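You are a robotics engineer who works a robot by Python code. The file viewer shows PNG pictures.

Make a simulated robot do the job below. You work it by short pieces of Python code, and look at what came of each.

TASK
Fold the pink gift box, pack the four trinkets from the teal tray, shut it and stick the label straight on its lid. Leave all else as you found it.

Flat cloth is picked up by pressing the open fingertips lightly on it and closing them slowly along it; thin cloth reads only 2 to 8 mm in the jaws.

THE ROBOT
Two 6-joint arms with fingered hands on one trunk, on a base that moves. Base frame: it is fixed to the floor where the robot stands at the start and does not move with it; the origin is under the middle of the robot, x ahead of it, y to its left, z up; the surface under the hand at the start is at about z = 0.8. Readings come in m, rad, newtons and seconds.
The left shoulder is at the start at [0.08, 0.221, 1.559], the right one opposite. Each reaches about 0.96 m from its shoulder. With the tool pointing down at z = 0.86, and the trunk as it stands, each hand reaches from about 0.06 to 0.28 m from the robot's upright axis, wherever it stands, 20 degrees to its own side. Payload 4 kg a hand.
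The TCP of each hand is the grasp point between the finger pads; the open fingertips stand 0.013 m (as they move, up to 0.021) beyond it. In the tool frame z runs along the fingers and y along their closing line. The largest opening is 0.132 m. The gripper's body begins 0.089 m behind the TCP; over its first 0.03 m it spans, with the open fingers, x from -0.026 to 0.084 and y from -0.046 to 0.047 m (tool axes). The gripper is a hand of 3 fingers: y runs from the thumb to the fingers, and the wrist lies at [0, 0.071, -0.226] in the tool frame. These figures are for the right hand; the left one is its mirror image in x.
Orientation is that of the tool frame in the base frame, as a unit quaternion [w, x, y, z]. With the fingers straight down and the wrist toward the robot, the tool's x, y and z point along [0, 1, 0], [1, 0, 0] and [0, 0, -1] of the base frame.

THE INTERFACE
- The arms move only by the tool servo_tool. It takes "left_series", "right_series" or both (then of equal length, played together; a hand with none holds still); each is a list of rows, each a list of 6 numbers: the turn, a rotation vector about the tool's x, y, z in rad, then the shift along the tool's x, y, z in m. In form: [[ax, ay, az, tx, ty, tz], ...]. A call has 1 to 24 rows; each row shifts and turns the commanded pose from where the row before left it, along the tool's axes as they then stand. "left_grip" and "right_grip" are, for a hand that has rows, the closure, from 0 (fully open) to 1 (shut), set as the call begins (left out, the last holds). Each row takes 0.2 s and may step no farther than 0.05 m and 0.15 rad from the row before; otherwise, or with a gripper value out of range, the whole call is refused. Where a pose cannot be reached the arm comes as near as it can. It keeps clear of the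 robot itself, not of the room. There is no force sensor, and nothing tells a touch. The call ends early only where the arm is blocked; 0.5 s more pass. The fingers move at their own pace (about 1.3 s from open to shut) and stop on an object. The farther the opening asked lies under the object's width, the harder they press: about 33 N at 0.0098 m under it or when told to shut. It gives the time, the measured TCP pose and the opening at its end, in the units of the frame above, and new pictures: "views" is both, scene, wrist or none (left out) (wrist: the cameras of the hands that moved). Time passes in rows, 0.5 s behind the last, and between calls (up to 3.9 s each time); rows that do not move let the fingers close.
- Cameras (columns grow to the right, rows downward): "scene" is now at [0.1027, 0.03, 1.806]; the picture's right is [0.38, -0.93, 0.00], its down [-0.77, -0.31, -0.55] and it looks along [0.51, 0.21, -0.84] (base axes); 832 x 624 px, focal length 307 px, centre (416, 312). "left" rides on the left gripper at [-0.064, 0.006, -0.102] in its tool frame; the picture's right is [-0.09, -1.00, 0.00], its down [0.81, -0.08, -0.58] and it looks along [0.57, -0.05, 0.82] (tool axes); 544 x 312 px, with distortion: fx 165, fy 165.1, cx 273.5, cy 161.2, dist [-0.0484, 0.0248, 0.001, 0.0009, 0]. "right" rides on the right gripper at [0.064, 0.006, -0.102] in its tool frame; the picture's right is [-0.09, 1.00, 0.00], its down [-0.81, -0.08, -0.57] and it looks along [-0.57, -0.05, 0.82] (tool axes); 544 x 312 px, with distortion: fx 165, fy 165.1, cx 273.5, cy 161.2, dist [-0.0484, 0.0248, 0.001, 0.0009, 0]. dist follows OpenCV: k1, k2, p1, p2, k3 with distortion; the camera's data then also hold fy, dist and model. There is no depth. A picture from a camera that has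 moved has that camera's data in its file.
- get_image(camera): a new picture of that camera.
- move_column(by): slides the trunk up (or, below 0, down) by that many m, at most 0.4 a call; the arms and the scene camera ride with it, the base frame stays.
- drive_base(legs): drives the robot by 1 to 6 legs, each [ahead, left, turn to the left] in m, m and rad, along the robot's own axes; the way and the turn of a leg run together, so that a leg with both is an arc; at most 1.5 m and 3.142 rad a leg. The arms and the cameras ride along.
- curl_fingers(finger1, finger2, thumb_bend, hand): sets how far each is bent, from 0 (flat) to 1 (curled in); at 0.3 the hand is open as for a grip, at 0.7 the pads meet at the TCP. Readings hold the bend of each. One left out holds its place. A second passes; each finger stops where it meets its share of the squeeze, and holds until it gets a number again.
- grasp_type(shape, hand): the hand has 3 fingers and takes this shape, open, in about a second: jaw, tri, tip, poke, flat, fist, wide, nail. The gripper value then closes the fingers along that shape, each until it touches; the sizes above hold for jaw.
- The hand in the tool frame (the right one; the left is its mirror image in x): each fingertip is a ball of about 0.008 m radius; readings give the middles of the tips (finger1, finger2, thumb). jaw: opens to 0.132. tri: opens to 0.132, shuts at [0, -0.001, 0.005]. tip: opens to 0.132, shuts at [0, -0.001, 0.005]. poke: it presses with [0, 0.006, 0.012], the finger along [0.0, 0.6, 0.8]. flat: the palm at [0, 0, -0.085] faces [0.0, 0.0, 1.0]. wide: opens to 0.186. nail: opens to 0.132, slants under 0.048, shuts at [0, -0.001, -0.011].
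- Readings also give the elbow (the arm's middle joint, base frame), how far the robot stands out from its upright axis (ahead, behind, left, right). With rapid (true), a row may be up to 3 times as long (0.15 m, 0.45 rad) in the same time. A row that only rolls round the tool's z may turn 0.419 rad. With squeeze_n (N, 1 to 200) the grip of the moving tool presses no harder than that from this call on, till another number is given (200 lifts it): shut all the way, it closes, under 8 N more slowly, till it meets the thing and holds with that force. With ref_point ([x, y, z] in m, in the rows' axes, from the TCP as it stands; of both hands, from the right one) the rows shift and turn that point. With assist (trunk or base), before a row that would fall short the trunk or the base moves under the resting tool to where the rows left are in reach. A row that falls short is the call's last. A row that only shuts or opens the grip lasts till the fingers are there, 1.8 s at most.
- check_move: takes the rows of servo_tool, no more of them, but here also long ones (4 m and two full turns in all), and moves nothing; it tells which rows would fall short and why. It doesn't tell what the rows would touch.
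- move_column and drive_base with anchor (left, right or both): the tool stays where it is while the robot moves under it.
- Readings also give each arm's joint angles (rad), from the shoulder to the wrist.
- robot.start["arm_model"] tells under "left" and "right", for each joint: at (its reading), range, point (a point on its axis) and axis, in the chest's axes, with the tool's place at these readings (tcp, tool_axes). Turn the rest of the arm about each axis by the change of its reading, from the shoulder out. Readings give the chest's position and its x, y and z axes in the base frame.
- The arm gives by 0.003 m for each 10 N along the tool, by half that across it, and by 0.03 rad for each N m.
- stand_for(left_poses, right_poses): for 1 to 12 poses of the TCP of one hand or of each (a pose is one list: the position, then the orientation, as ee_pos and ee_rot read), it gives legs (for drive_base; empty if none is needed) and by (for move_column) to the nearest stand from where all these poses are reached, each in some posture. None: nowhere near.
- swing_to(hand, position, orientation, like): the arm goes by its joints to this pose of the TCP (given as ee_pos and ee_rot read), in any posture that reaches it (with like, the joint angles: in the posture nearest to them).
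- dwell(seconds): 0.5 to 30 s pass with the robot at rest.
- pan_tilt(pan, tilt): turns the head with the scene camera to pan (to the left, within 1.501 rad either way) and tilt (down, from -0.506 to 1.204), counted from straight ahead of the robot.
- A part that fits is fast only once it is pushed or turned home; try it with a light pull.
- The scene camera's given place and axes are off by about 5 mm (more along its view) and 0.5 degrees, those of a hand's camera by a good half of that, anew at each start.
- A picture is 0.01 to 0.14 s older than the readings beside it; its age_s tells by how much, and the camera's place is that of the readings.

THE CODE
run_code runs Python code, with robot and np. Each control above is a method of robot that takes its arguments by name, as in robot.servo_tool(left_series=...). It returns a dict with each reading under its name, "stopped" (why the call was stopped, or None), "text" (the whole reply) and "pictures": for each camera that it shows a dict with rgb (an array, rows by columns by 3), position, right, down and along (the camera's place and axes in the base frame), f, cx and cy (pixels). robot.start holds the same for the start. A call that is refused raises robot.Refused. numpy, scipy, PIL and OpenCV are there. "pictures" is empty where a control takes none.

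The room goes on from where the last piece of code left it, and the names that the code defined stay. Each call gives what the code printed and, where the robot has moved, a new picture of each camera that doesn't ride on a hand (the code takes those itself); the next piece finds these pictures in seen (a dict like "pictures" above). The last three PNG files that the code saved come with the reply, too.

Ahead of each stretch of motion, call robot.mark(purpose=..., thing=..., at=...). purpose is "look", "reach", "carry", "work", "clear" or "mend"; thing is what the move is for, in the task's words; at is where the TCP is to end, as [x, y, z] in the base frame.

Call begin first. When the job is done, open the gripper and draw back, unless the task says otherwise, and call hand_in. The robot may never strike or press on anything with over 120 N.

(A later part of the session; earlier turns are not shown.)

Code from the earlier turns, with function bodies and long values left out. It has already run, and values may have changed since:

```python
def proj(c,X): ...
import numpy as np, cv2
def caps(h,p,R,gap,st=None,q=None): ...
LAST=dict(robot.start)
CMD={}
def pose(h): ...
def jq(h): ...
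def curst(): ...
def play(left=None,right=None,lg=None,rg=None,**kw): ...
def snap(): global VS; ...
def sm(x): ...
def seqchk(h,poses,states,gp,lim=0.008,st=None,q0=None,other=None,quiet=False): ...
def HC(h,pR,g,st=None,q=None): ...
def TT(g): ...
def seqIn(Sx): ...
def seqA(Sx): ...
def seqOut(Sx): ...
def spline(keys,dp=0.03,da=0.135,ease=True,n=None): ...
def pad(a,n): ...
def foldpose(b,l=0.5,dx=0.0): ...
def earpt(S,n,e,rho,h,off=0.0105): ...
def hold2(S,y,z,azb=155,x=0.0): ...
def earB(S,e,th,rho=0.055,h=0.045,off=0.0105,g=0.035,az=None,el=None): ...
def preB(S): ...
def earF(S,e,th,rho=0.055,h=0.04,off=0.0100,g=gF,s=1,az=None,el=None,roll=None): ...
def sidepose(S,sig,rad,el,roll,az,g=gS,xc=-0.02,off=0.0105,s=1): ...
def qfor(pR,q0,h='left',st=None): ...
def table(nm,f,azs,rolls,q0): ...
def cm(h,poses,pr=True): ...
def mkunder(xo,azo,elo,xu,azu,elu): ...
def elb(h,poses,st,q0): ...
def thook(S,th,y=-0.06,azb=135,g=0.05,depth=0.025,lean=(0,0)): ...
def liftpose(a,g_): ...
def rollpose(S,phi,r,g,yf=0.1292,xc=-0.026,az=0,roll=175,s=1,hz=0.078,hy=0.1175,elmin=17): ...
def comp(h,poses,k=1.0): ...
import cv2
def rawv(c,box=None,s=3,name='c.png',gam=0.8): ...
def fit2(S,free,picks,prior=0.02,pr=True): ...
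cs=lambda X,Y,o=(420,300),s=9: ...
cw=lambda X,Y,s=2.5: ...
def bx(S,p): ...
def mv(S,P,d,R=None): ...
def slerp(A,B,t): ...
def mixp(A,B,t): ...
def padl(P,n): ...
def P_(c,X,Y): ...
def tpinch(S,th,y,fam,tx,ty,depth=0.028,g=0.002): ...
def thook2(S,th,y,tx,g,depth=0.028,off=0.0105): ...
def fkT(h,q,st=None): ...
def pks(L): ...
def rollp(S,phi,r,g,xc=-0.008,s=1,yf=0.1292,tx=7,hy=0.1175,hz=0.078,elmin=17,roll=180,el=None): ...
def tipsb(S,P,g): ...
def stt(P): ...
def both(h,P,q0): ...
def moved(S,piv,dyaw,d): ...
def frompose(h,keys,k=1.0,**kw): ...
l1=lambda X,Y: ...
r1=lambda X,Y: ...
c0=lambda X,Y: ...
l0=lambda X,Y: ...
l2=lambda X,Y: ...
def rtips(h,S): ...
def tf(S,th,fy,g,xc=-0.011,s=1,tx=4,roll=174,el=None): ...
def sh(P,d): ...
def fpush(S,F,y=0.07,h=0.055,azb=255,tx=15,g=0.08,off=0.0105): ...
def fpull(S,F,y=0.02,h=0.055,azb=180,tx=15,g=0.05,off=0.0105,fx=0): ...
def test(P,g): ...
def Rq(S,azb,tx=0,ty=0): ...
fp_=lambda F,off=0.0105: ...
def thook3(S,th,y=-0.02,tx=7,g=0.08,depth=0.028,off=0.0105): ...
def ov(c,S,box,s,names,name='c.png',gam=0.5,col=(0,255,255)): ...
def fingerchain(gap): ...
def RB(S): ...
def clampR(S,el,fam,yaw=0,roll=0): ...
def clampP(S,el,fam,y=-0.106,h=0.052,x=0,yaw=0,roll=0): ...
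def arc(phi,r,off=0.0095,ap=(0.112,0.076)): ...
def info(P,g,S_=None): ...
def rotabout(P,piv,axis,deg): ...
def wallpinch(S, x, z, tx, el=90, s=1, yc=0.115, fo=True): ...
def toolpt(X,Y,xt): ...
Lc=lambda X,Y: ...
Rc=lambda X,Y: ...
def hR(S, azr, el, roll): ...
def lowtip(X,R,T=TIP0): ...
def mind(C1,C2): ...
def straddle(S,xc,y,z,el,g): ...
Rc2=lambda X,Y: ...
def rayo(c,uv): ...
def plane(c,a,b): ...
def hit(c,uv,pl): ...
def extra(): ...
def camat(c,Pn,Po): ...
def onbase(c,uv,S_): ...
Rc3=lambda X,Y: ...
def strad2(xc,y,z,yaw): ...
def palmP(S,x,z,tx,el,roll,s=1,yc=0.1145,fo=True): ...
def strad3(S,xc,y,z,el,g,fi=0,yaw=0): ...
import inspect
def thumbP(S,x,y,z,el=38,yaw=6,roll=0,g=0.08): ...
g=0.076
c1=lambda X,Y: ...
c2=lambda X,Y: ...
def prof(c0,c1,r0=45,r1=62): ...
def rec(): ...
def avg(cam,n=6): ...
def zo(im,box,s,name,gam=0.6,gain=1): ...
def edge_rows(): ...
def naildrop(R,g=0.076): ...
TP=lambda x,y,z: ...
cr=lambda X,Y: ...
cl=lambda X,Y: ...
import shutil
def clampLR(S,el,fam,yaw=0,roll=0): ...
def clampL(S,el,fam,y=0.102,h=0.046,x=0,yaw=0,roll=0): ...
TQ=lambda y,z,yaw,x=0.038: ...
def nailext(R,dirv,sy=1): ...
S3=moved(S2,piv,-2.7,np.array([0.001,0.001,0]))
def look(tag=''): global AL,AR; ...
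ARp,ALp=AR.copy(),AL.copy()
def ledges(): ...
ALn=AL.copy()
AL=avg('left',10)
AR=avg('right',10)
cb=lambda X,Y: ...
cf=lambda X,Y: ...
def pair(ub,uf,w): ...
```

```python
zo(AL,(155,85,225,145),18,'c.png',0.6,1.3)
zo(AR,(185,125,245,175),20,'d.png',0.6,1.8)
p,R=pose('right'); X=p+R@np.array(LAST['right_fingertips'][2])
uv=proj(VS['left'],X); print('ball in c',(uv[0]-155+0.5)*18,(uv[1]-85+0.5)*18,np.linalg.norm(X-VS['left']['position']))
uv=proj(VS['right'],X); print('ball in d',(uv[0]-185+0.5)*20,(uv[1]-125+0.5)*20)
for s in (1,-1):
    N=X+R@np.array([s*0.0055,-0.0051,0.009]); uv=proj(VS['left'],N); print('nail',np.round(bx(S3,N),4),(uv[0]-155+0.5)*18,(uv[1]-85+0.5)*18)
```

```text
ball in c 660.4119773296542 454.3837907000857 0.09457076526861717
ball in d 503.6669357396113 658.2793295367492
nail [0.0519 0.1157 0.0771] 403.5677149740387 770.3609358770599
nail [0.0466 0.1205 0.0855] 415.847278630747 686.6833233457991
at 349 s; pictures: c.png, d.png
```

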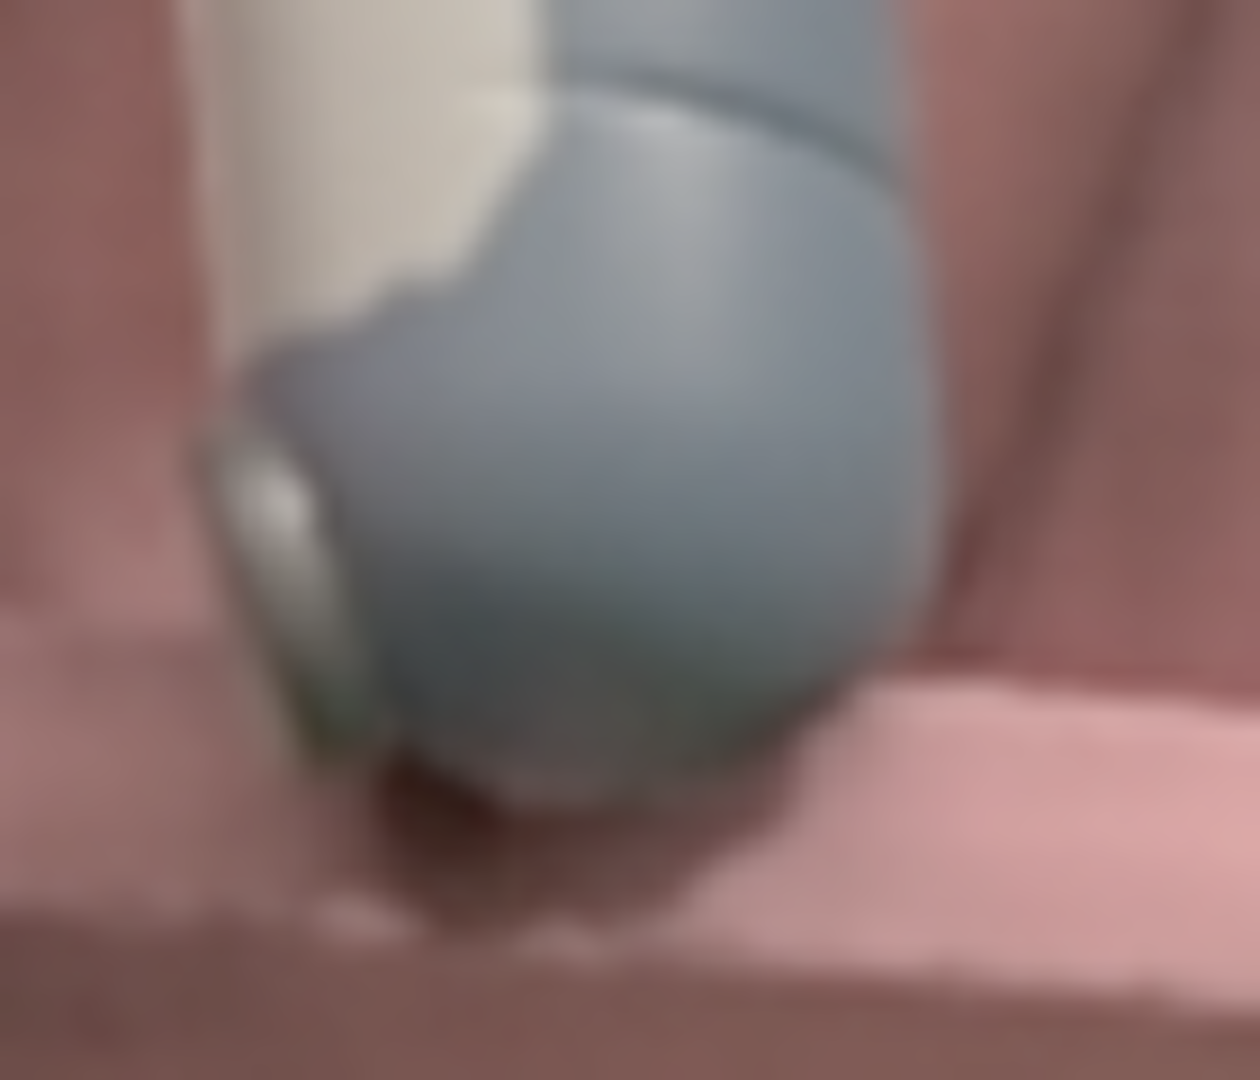

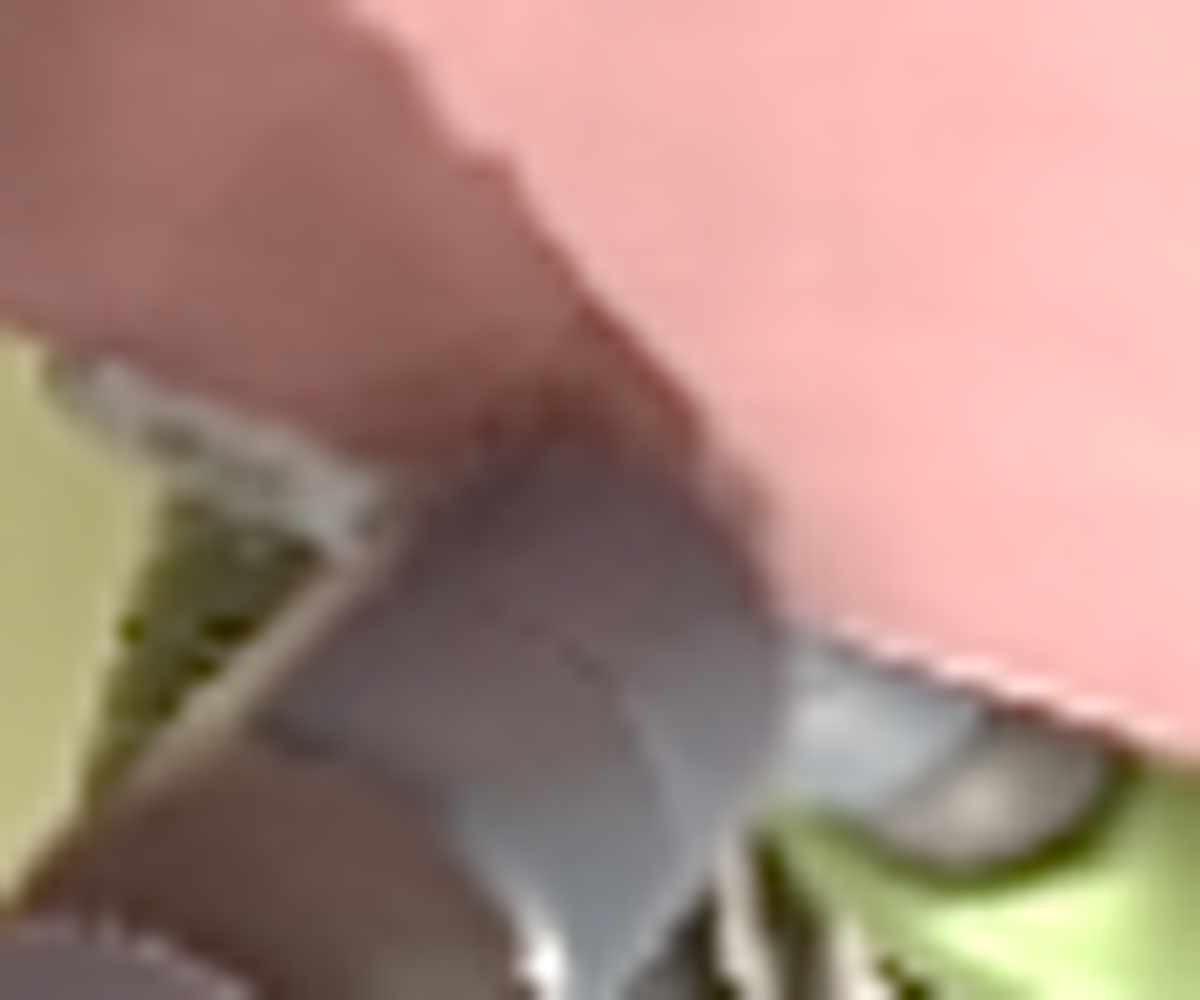

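```python
def ledges():
    im=AL; out=[]
    for c in (225,238,250):
        pr=im[110:165,c-2:c+3].mean(axis=(1,2)); d=np.diff(cv2.GaussianBlur(pr[:,None],(1,3),0)[:,0])
        o=[]
        for sgn in (1,-1):
            i=np.argmax(sgn*d); w=np.clip(sgn*d[max(i-2,0):i+3],0,None); o.append(round(110.5+float((np.arange(max(i-2,0),max(i-2,0)+len(w))*w).sum()/w.sum()),2))
        out.append(o)
    print('left edges',out,'width',[round(b-a,2) for a,b in out])
ledges()
play(right=[TQ(0.1047,0.0715,-3.3),TQ(0.1033,0.072,-4.2)]); extra()
look(); ledges(); zo(AL,(155,85,225,145),12,'e.png',0.6,1.3)
```

```text
left edges [[124.15, 140.38], [125.18, 141.29], [126.09, 142.42]] width [16.23, 16.11, 16.33]
left p [0.5972 0.3725 0.8479] err mm [-3.8  0.3  0.9] deg [-0.1 -0.2 -0.2] gap 0.1641 q [-0.43 -0.01  1.5   1.28 -1.6   0.16]
right p [0.6002 0.3656 0.8654] err mm [ 0.2 -2.   6.9] deg [ 1.6 -1.5  0.5] gap 0.0766 q [ 0.49 -0.08  1.62  1.47 -1.67  2.4 ]
['t: 350.2'] None
L [array([0.0914, 0.1032, 0.0578]), array([0.0878, 0.1099, 0.0353]), array([-0.0909,  0.11  ,  0.0479])] R [array([-0.0334,  0.0843,  0.0319]), array([-0.0451,  0.0955,  0.0503]), array([0.0443, 0.11  , 0.0824])] defl [ 0.0002 -0.002   0.0069]
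left edges [[123.35, 139.5], [124.53, 140.52], [125.53, 141.64]] width [16.15, 15.99, 16.11]
at 350 s; pictures: scene, c.png, d.png, e.png
```

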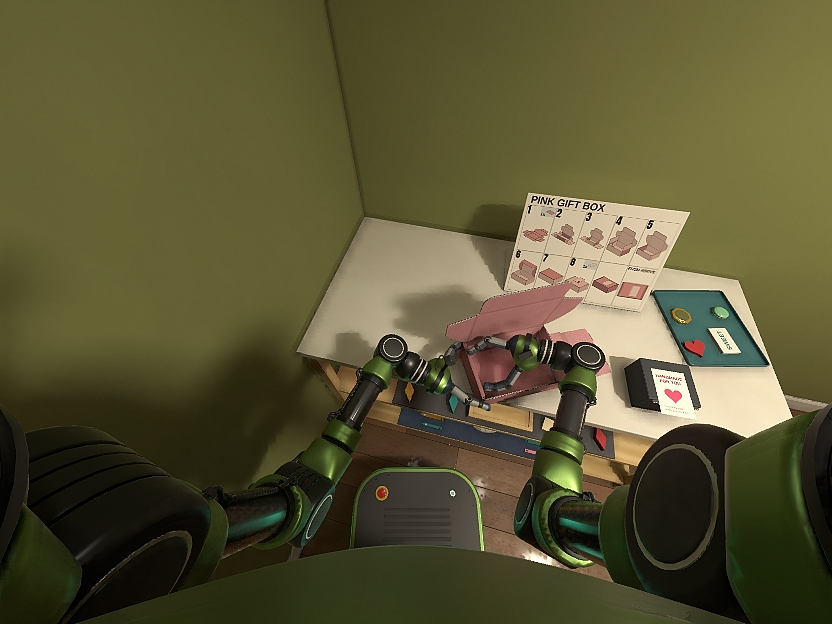

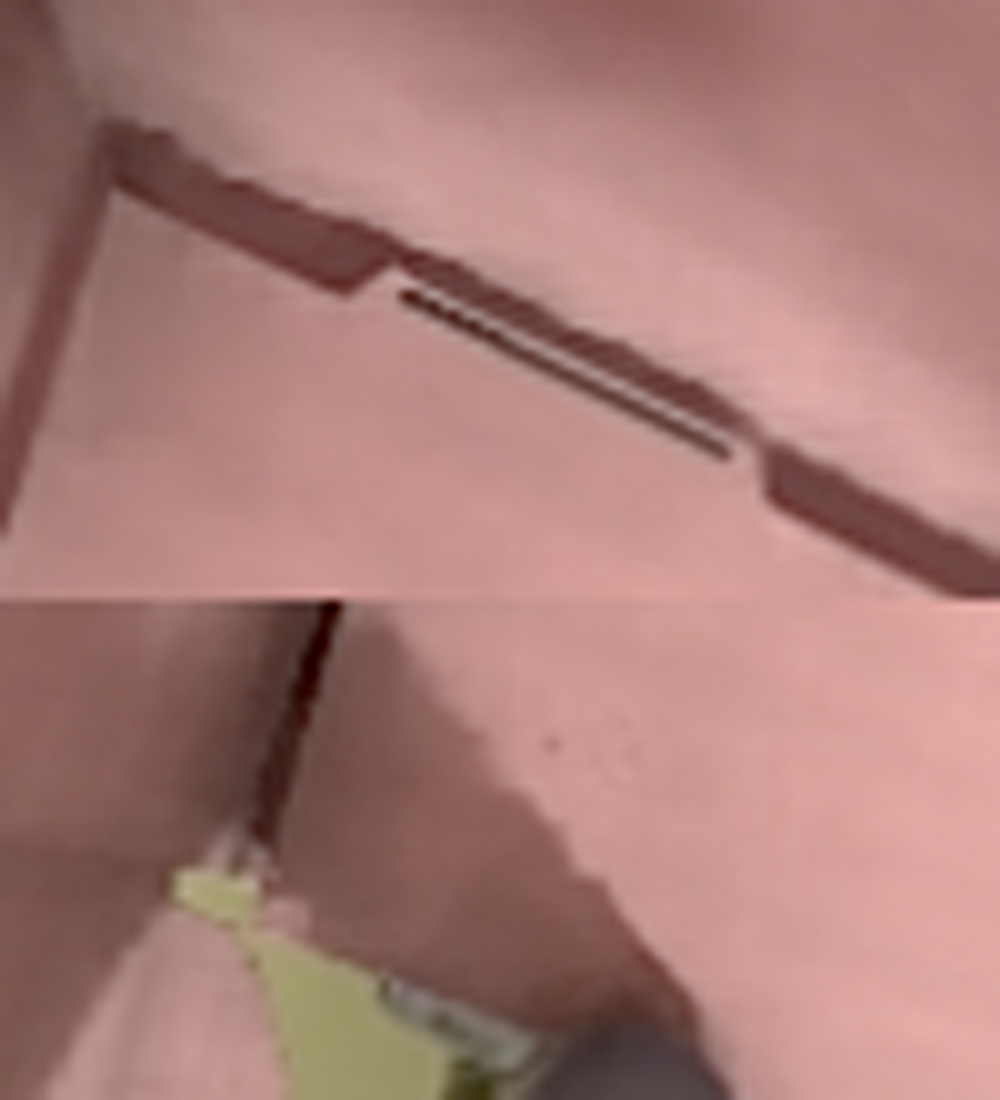

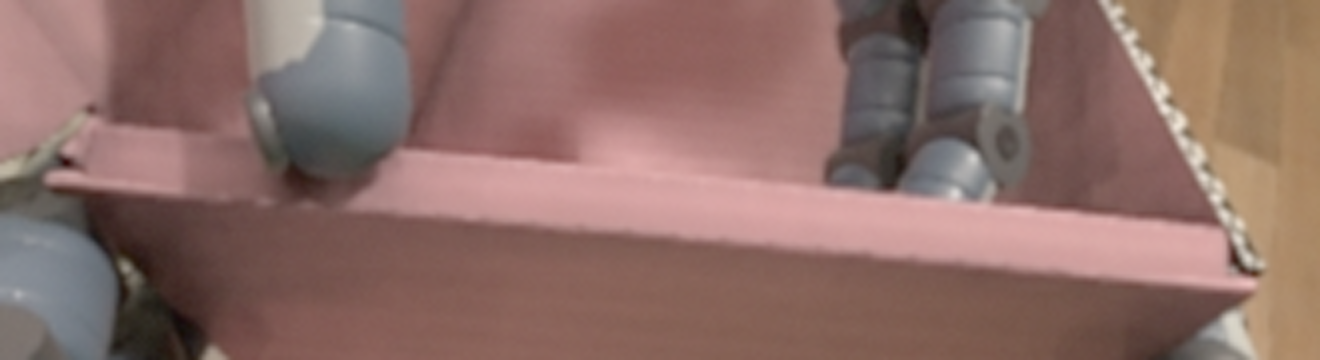

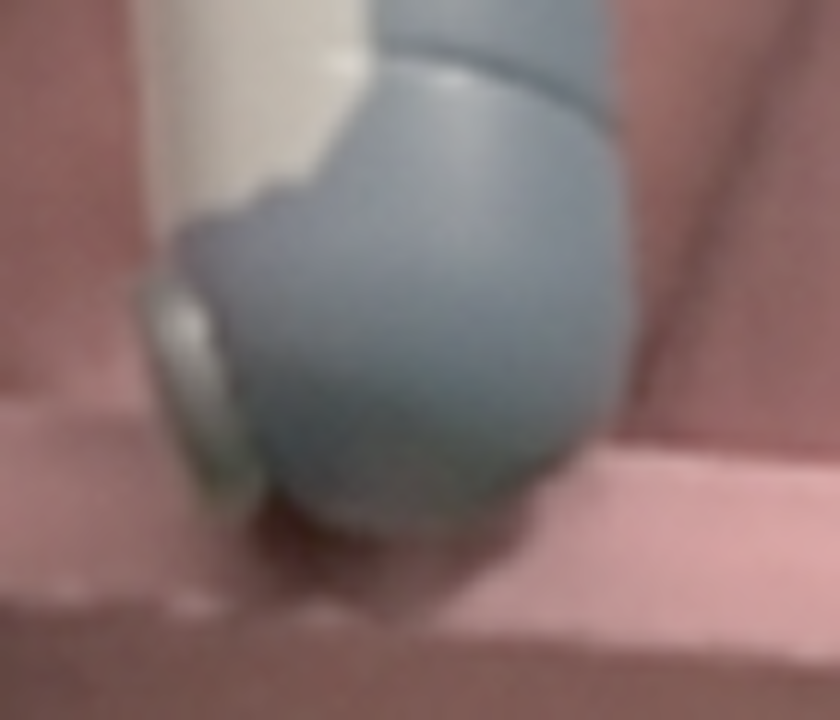

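```python
T3=lambda y,z,el,yaw,roll=-27,x=0.044: thumbP(S3,x,y,z,el=el,yaw=yaw,roll=roll,g=g)
def rep(P):
    t=tipsb(S3,P,g); X=P[0]+P[1]@np.array(TT(g))
    n=[np.round(bx(S3,X+P[1]@np.array([s*0.0055,-0.0051,0.009])),4) for s in (1,-1)]
    print('f1',t[0],'f2',t[1],'ext',round(nailext(P[1],RB(S3)[:,1]),4),'nail',n[0])
rep(CMD['right'])
oL=HC('left',pose('left'),0.16)
for el,yaw in [(46,-5),(46,-9),(38,-6),(24,-3)]:
    P=T3(0.110,0.084,el,yaw); print(el,yaw); rep(P); seqchk('right',[P],[S3],[g],lim=0.005,other=oL)
```

```text
f1 [-0.0354  0.0868  0.0257] f2 [-0.046   0.0978  0.0442] ext 0.0093 nail [0.0499 0.1167 0.0653]
46 -5
f1 [-0.0364  0.0795  0.0465] f2 [-0.0459  0.0958  0.0614] ext 0.0087 nail [0.0514 0.1138 0.0757]
right 1 rows; ikerr 0.0000 margin [1.45 1.   0.67 1.66 0.45 0.52] max step 0.00 other (np.float64(0.026), 'th2', 'f11', 0) q end [ 0.41 -0.16  1.9   1.2  -1.56  2.48]
    ('f22', 'IL') rows 0-0 min 0.6 mm at 0
    ('th2', 'eBL') rows 0-0 min 4.8 mm at 0
    ('th2', 'SL') rows 0-0 min 3.5 mm at 0
    ('th2', 'tL') rows 0-0 min -4.1 mm at 0
    ('th2', 'IL') rows 0-0 min -2.8 mm at 0
46 -9
f1 [-0.0383  0.0852  0.0465] f2 [-0.0467  0.1021  0.0614] ext 0.0091 nail [0.0516 0.1132 0.0757]
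right 1 rows; ikerr 0.0000 margin [1.45 0.95 0.63 1.67 0.51 0.5 ] max step 0.00 other (np.float64(0.026), 'th2', 'f11', 0) q end [ 0.42 -0.2   1.93  1.19 -1.49  2.5 ]
    ('f22', 'eFL') rows 0-0 min 5.0 mm at 0
    ('f22', 'IL') rows 0-0 min -5.5 mm at 0
    ('th2', 'eBL') rows 0-0 min 4.8 mm at 0
    ('th2', 'SL') rows 0-0 min 3.4 mm at 0
    ('th2', 'tL') rows 0-0 min -4.2 mm at 0
    ('th2', 'IL') rows 0-0 min -2.8 mm at 0
38 -6
f1 [-0.0363  0.0865  0.0417] f2 [-0.0458  0.1007  0.0585] ext 0.0094 nail [0.0516 0.1147 0.0764]
right 1 rows; ikerr 0.0000 margin [1.41 1.01 0.76 1.54 0.44 0.53] max step 0.00 other (np.float64(0.026), 'th2', 'f11', 0) q end [ 0.46 -0.15  1.8   1.32 -1.56  2.47]
    ('f12', 'IL') rows 0-0 min 4.5 mm at 0
    ('f22', 'IL') rows 0-0 min -4.9 mm at 0
    ('th2', 'eBL') rows 0-0 min 4.8 mm at 0
    ('th2', 'SL') rows 0-0 min 3.4 mm at 0
    ('th2', 'tL') rows 0-0 min -4.2 mm at 0
    ('th2', 'IL') rows 0-0 min -2.7 mm at 0
24 -3
f1 [-0.0344  0.0935  0.0353] f2 [-0.0448  0.1027  0.0548] ext 0.0096 nail [0.0514 0.1168 0.078 ]
right 1 rows; ikerr 0.0000 margin [1.38 1.08 1.   1.35 0.36 0.55] max step 0.00 other (np.float64(0.026), 'th2', 'f11', 0) q end [ 0.49 -0.07  1.57  1.52 -1.65  2.45]
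    ('f12', 'IL') rows 0-0 min -3.9 mm at 0
    ('f22', 'eFL') rows 0-0 min 4.4 mm at 0
    ('f22', 'IL') rows 0-0 min -7.8 mm at 0
    ('th2', 'eBL') rows 0-0 min 4.9 mm at 0
    ('th2', 'SL') rows 0-0 min 3.4 mm at 0
    ('th2', 'tL') rows 0-0 min -4.2 mm at 0
    ('th2', 'IL') rows 0-0 min -2.5 mm at 0
    ('wrist', 'F') rows 0-0 min -8.7 mm at 0
    ('wrist', 'eFR') rows 0-0 min -5.9 mm at 0
at 350 s; pictures: none, as the robot has not moved
```

```python
seqchk('right',[pose('right')],[S3],[g],lim=0.025,other=oL)
C=caps('right',*pose('right'),g,curst(),jq('right'))
for c in C: print(c[0],np.round(bx(S3,c[1]),3),np.round(bx(S3,c[2]),3),c[3])
zo(avg('left',3),(200,0,400,110),6,'c.png',0.6,1.2)
```

```text
right 1 rows; ikerr 0.0000 margin [1.38 1.08 0.96 1.4  0.34 0.6 ] max step 0.00 other (np.float64(0.027), 'f22', 'th2', 0) q end [ 0.48 -0.07  1.61  1.47 -1.67  2.4 ]
    ('f10', 'F') rows 0-0 min 19.1 mm at 0
    ('f11', 'F') rows 0-0 min 20.6 mm at 0
    ('f12', 'base') rows 0-0 min 23.1 mm at 0
    ('f12', 'eFL') rows 0-0 min 22.1 mm at 0
    ('f12', 'IL') rows 0-0 min 3.2 mm at 0
    ('f20', 'F') rows 0-0 min 7.7 mm at 0
    ('f21', 'F') rows 0-0 min 9.2 mm at 0
    ('f21', 'IL') rows 0-0 min 19.5 mm at 0
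    ('f22', 'F') rows 0-0 min 14.3 mm at 0
    ('f22', 'eFL') rows 0-0 min 11.4 mm at 0
    ('f22', 'SL') rows 0-0 min 15.0 mm at 0
    ('f22', 'tL') rows 0-0 min 24.3 mm at 0
    ('f22', 'IL') rows 0-0 min -2.4 mm at 0
    ('th0', 'lid') rows 0-0 min 16.1 mm at 0
    ('th1', 'lid') rows 0-0 min 17.6 mm at 0
    ('th1', 'eBL') rows 0-0 min 24.6 mm at 0
    ('th1', 'SL') rows 0-0 min 24.8 mm at 0
    ('th1', 'tL') rows 0-0 min 17.2 mm at 0
    ('th1', 'IL') rows 0-0 min 15.5 mm at 0
    ('th1', 'dL') rows 0-0 min 24.0 mm at 0
    ('th2', 'lid') rows 0-0 min 21.1 mm at 0
    ('th2', 'eBL') rows 0-0 min 2.4 mm at 0
    ('th2', 'SL') rows 0-0 min 2.5 mm at 0
    ('th2', 'tL') rows 0-0 min -4.6 mm at 0
    ('th2', 'IL') rows 0-0 min -6.3 mm at 0
    ('wrist', 'F') rows 0-0 min 5.1 mm at 0
    ('wrist', 'eFR') rows 0-0 min 7.8 mm at 0
    ('fore', 'F') rows 0-0 min 19.0 mm at 0
    ('fore', 'eFR') rows 0-0 min 21.6 mm at 0
f10 [-0.024  0.001  0.087] [-0.047  0.035  0.053] 0.011
f11 [-0.047  0.035  0.053] [-0.044  0.063  0.039] 0.0095
f12 [-0.044  0.063  0.039] [-0.035  0.085  0.031] 0.008
f20 [-0.036  0.012  0.105] [-0.058  0.045  0.071] 0.011
f21 [-0.058  0.045  0.071] [-0.055  0.073  0.057] 0.0095
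f22 [-0.055  0.073  0.057] [-0.046  0.096  0.049] 0.008
th0 [0.023 0.019 0.122] [0.049 0.064 0.112] 0.011
th1 [0.049 0.064 0.112] [0.047 0.091 0.095] 0.0095
th2 [0.047 0.091 0.095] [0.04  0.109 0.08 ] 0.008
palm [0.014 0.002 0.126] [-0.022 -0.006  0.108] 0.027
body [-0.004 -0.014  0.123] [-0.023 -0.053  0.134] 0.038
cam [ 0.005 -0.019  0.093] [ 0.023 -0.03   0.061] 0.019
neck [-0.023 -0.053  0.134] [-0.07  -0.116  0.142] 0.04
wrist [-0.07  -0.116  0.142] [-0.07  -0.116  0.142] 0.062
fore [-0.073 -0.116  0.144] [-0.324  0.114  0.191] 0.048
elbow [-0.324  0.114  0.191] [-0.324  0.114  0.191] 0.08
upper [-0.324  0.114  0.191] [-0.333  0.12   0.568] 0.06
at 350 s; pictures: c.png
```

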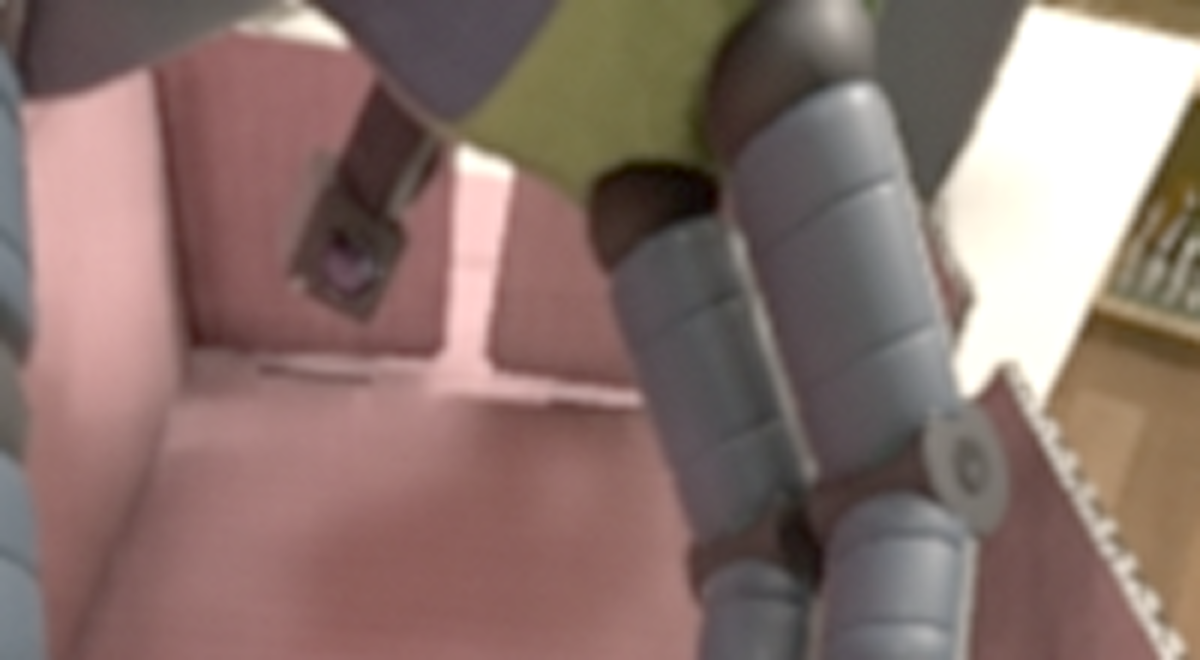

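```python
play(right=[TQ(0.105,0.0715,-5.8),TQ(0.106,0.071,-7.4),TQ(0.1065,0.070,-8.4),TQ(0.1075,0.067,-8.4)],squeeze_n=60); extra()
look(); ledges()
```

```text
left p [0.5967 0.3726 0.8479] err mm [-4.2  0.4  0.9] deg [-0.1 -0.3 -0.4] gap 0.1641 q [-0.43 -0.    1.5   1.28 -1.61  0.16]
right p [0.5978 0.3685 0.8638] err mm [ 2.2 -5.1 10.3] deg [ 1.9 -1.9  0.5] gap 0.0761 q [ 0.5  -0.12  1.66  1.48 -1.61  2.4 ]
['t: 351.5'] None
L [array([0.091 , 0.1033, 0.058 ]), array([0.088 , 0.1122, 0.0355]), array([-0.0912,  0.1105,  0.0478])] R [array([-0.0352,  0.0924,  0.031 ]), array([-0.0457,  0.1025,  0.0484]), array([0.0447, 0.1086, 0.0819])] defl [ 0.0022 -0.0051  0.0103]
left edges [[124.69, 140.05], [125.86, 141.14], [126.93, 142.27]] width [15.36, 15.28, 15.34]
at 352 s; pictures: scene, c.png, d.png
```

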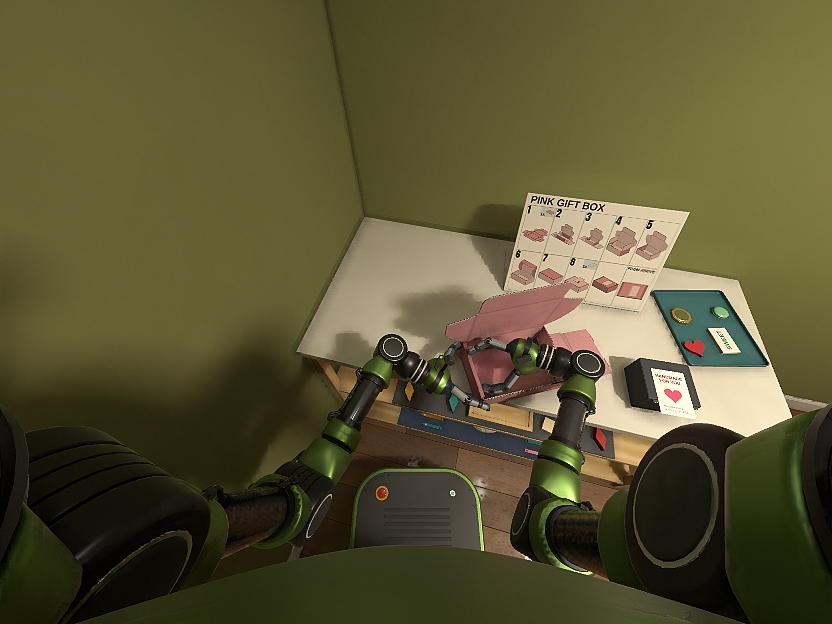

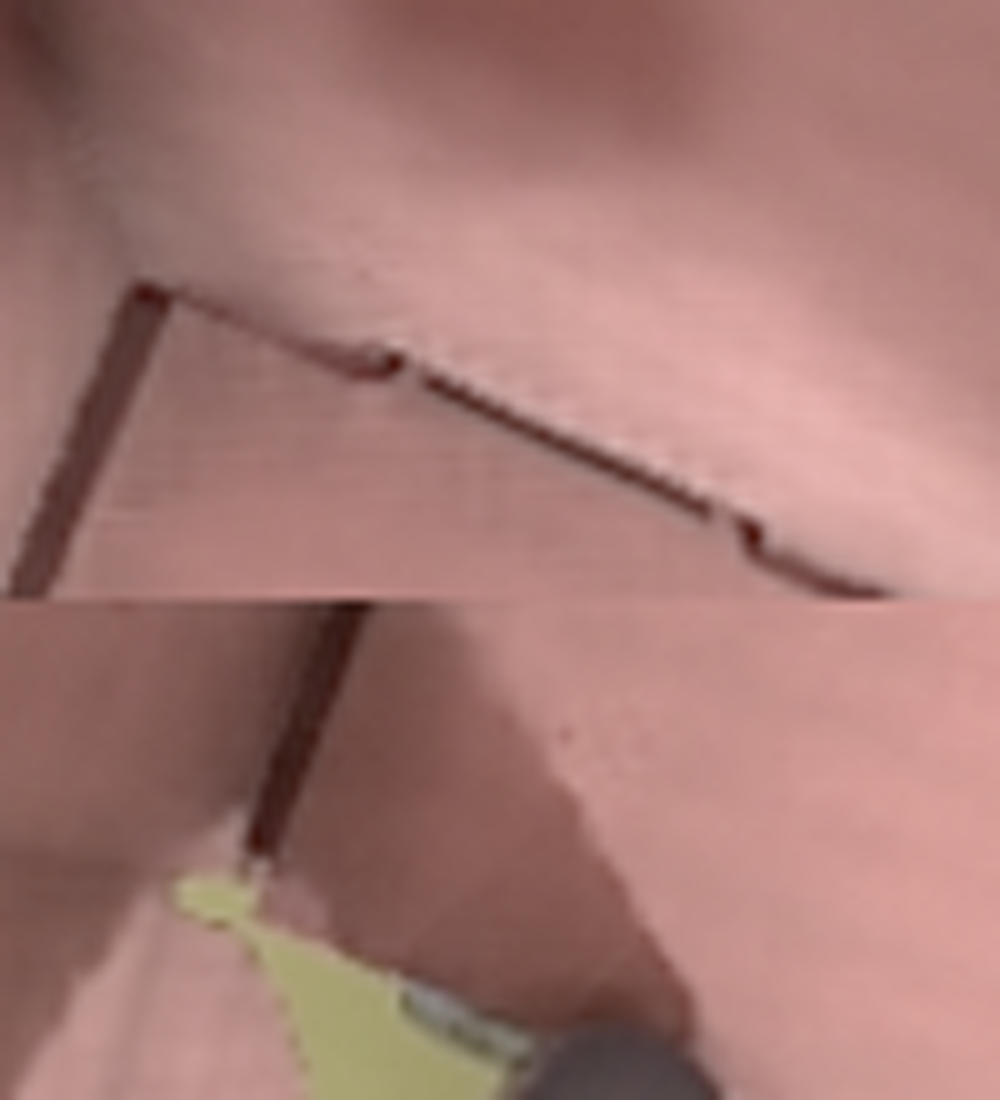

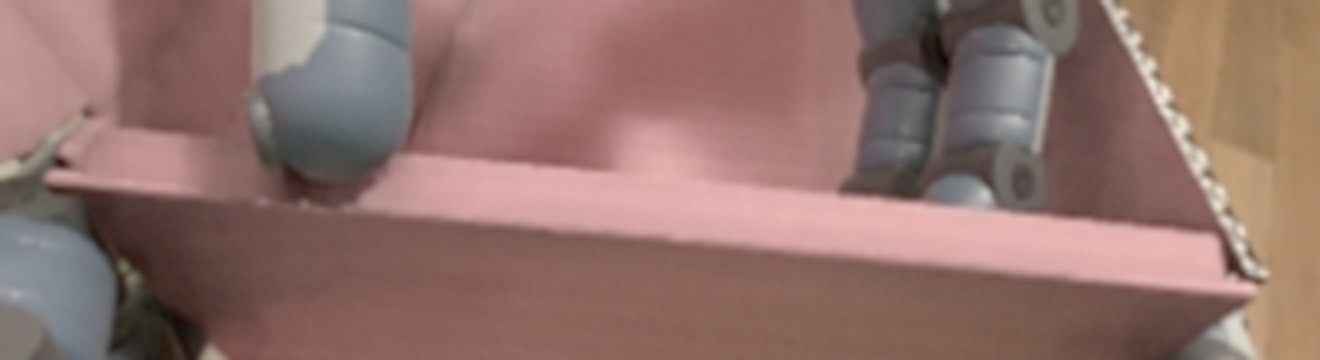

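```python
play(right=[TQ(0.108,0.065,-8.4),TQ(0.1085,0.063,-8.4)]); extra()
look(); ledges()
```

```text
left p [0.5964 0.373  0.848 ] err mm [-4.6  0.7  1. ] deg [-0.1 -0.2 -0.5] gap 0.1645 q [-0.43 -0.    1.5   1.28 -1.61  0.16]
right p [0.5964 0.3686 0.8633] err mm [ 1.3 -5.8 13.8] deg [ 2.5 -2.5  0.5] gap 0.0768 q [ 0.51 -0.12  1.64  1.49 -1.62  2.38]
['t: 352.7'] None
L [array([0.0902, 0.1044, 0.0588]), array([0.0878, 0.1124, 0.0354]), array([-0.0914,  0.1112,  0.048 ])] R [array([-0.0359,  0.0915,  0.029 ]), array([-0.0466,  0.1033,  0.0473]), array([0.0444, 0.1102, 0.0816])] defl [ 0.0013 -0.0058  0.0138]
left edges [[126.46, 140.64], [127.59, 141.73], [128.64, 143.13]] width [14.18, 14.14, 14.49]
at 353 s; pictures: scene, c.png, d.png
```

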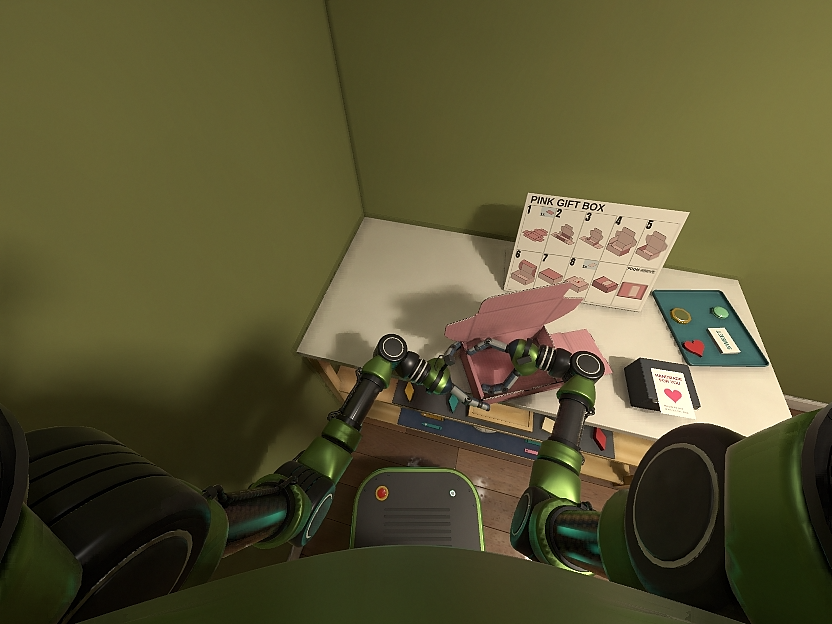

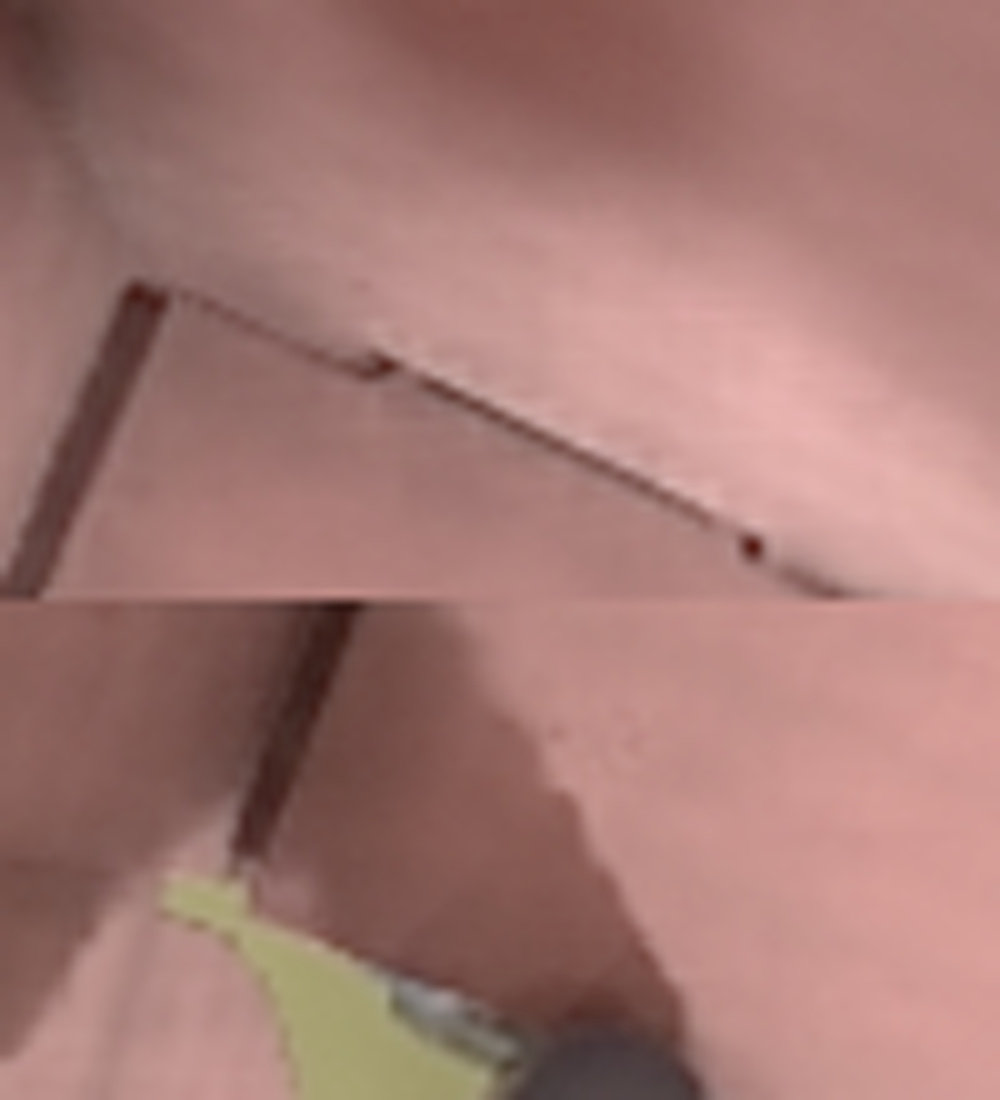

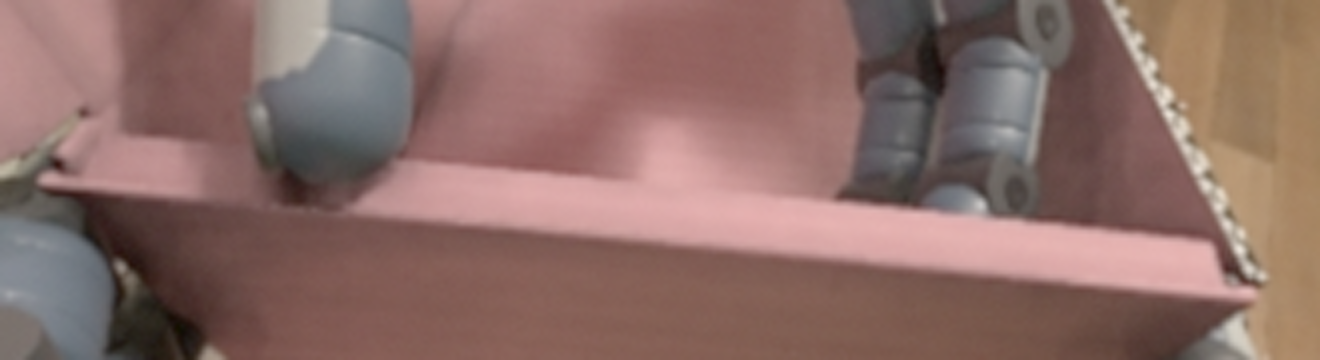

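```python
play(right=[TQ(0.1087,0.0615,-8.4)]); extra()
look(); ledges(); shutil.copy('c.png','e.png')
play(right=[TQ(0.1075,0.068,-8.3),TQ(0.106,0.075,-8.2),TQ(0.1045,0.081,-8.1),TQ(0.104,0.087,-7.6)]); extra()
look(); ledges()
```

```text
left p [0.5961 0.3732 0.848 ] err mm [-4.9  1.   1. ] deg [-0.1 -0.2 -0.5] gap 0.1645 q [-0.43 -0.    1.5   1.28 -1.61  0.16]
right p [0.5964 0.3687 0.8631] err mm [ 1.4 -5.9 15.1] deg [ 2.7 -2.5  0.6] gap 0.0768 q [ 0.51 -0.12  1.64  1.49 -1.62  2.37]
['t: 353.1'] None
L [array([0.09  , 0.1048, 0.0588]), array([0.0877, 0.1127, 0.0354]), array([-0.0915,  0.1115,  0.048 ])] R [array([-0.0351,  0.0933,  0.0286]), array([-0.0466,  0.1034,  0.0471]), array([0.0444, 0.1103, 0.0815])] defl [ 0.0014 -0.0059  0.0151]
left edges [[126.59, 141.06], [127.72, 142.21], [128.82, 143.34]] width [14.47, 14.49, 14.52]
left p [0.5976 0.3734 0.847 ] err mm [-3.3  1.1 -0. ] deg [-0.  -0.  -0.4] gap 0.1638 q [-0.43 -0.01  1.51  1.28 -1.6   0.17]
right p [0.5993 0.3686 0.8739] err mm [ 1.5 -1.5  0.4] deg [ 0.2 -0.   0.1] gap 0.075 q [ 0.49 -0.12  1.7   1.44 -1.62  2.47]
['t: 354.5'] None
L [array([0.0907, 0.1028, 0.0569]), array([0.0877, 0.1105, 0.0337]), array([-0.0901,  0.1106,  0.0461])] R [array([-0.035 ,  0.0909,  0.0414]), array([-0.0467,  0.1012,  0.0586]), array([0.0422, 0.1086, 0.0877])] defl [ 0.0015 -0.0015  0.0004]
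left edges [[124.51, 139.08], [125.69, 140.08], [126.55, 141.17]] width [14.57, 14.39, 14.62]
at 355 s; pictures: scene, e.png, c.png, d.png
```

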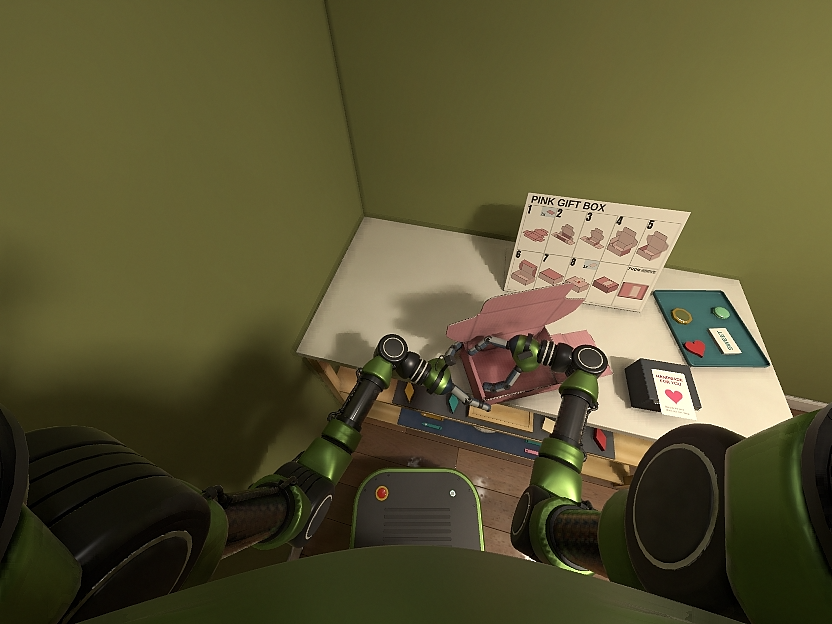

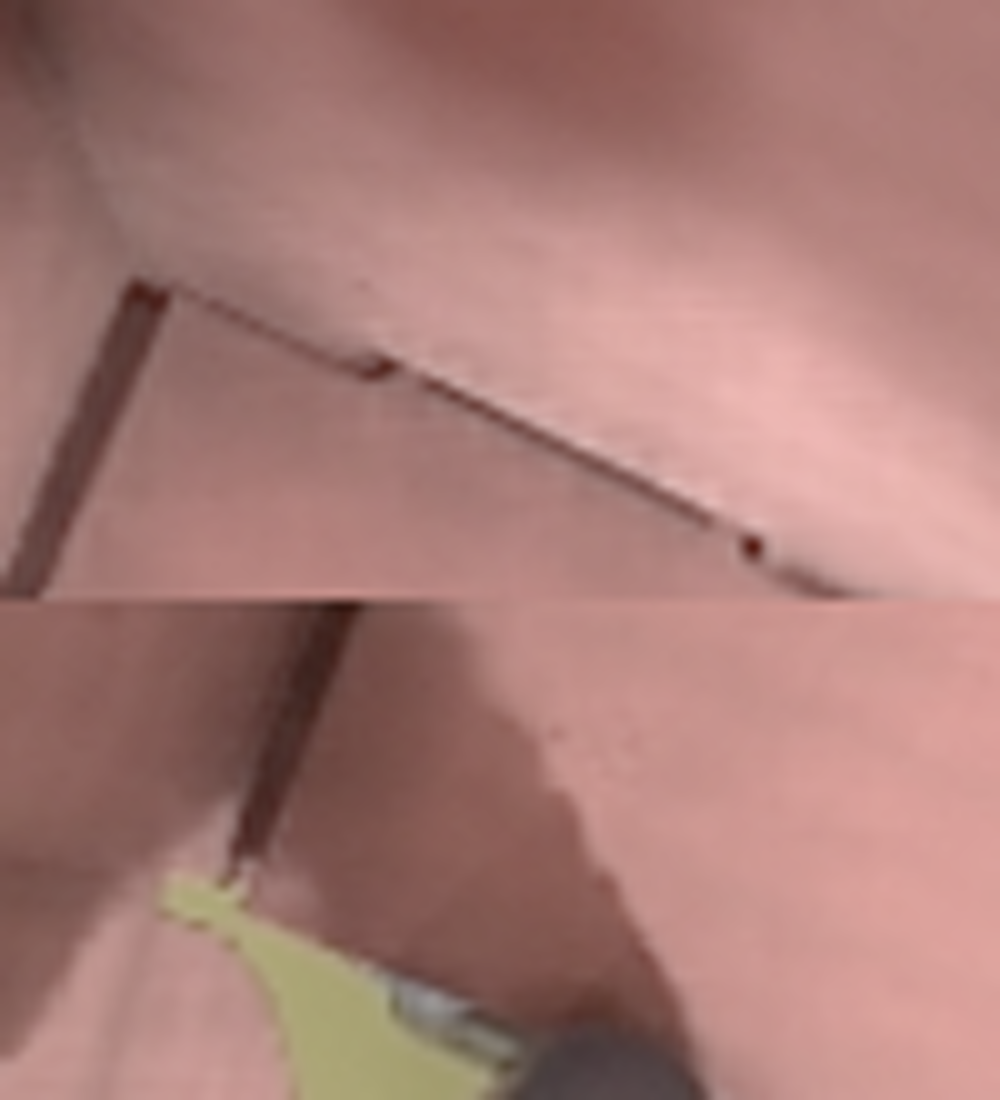

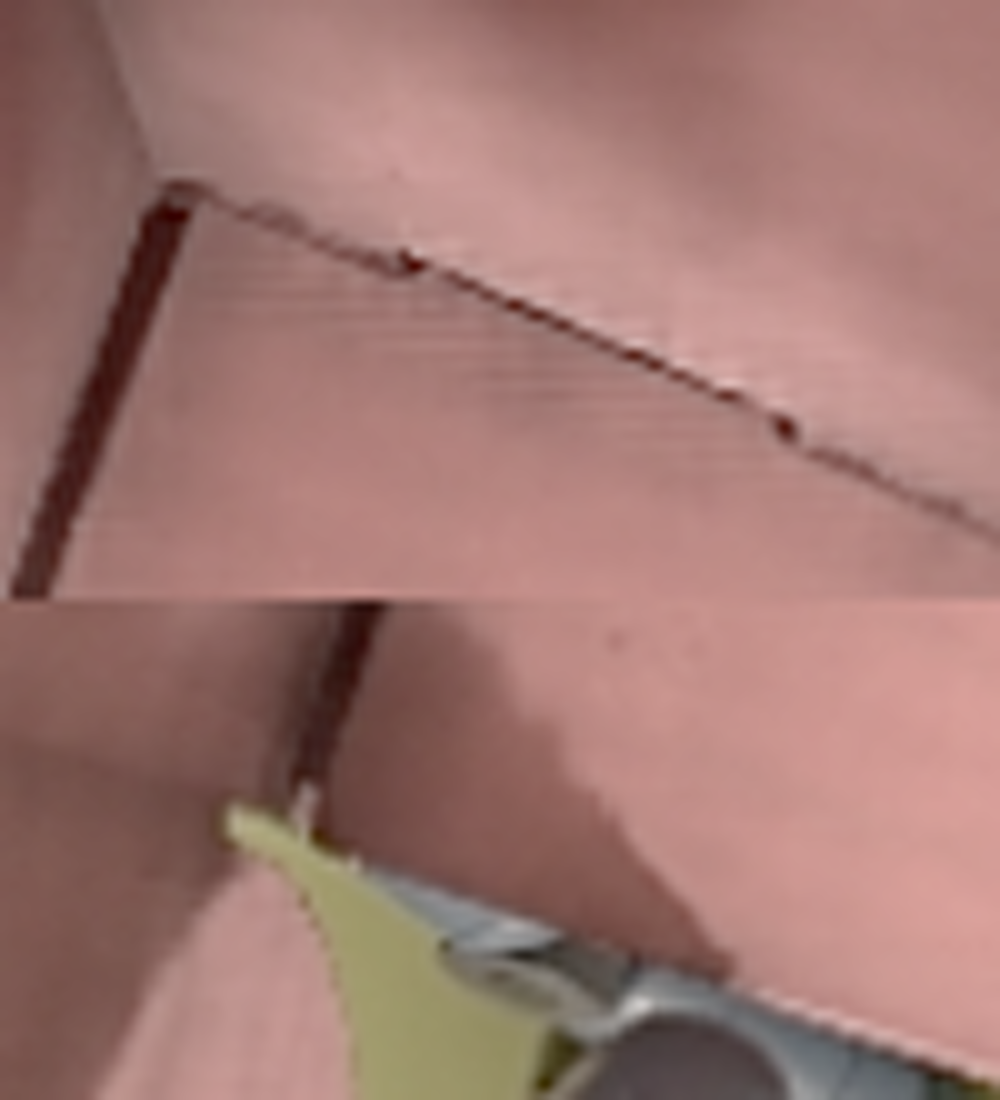

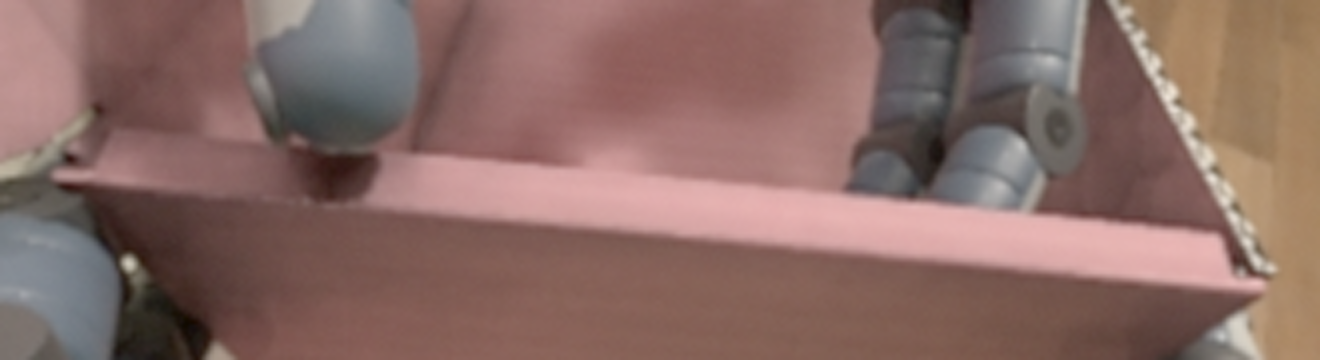

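```python
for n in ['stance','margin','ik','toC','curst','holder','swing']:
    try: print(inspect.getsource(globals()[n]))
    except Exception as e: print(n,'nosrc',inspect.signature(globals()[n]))
print(curst())
print(S3)
```

```text
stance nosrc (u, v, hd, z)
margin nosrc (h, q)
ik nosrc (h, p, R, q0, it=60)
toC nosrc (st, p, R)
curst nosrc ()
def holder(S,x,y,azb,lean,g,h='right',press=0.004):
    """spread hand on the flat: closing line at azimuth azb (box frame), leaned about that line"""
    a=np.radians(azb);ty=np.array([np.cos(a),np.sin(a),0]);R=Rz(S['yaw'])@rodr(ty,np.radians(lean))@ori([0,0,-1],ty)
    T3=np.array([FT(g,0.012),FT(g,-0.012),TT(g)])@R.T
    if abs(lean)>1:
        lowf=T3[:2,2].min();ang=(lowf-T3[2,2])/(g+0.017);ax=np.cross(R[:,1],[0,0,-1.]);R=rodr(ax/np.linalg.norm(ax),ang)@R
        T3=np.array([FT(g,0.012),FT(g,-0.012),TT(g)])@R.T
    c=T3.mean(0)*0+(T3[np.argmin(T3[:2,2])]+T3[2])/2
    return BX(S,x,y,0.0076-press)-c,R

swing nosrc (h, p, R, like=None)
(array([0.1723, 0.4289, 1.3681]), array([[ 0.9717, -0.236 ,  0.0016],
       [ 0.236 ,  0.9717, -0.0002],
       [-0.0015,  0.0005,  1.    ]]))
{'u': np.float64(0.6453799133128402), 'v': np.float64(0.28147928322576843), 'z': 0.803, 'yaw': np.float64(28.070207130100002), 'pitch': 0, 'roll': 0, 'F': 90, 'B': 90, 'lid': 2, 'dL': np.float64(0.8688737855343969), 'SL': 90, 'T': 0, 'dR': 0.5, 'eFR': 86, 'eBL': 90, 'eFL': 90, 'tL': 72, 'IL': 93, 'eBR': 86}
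at 355 s; pictures: none, as the robot has not moved
```

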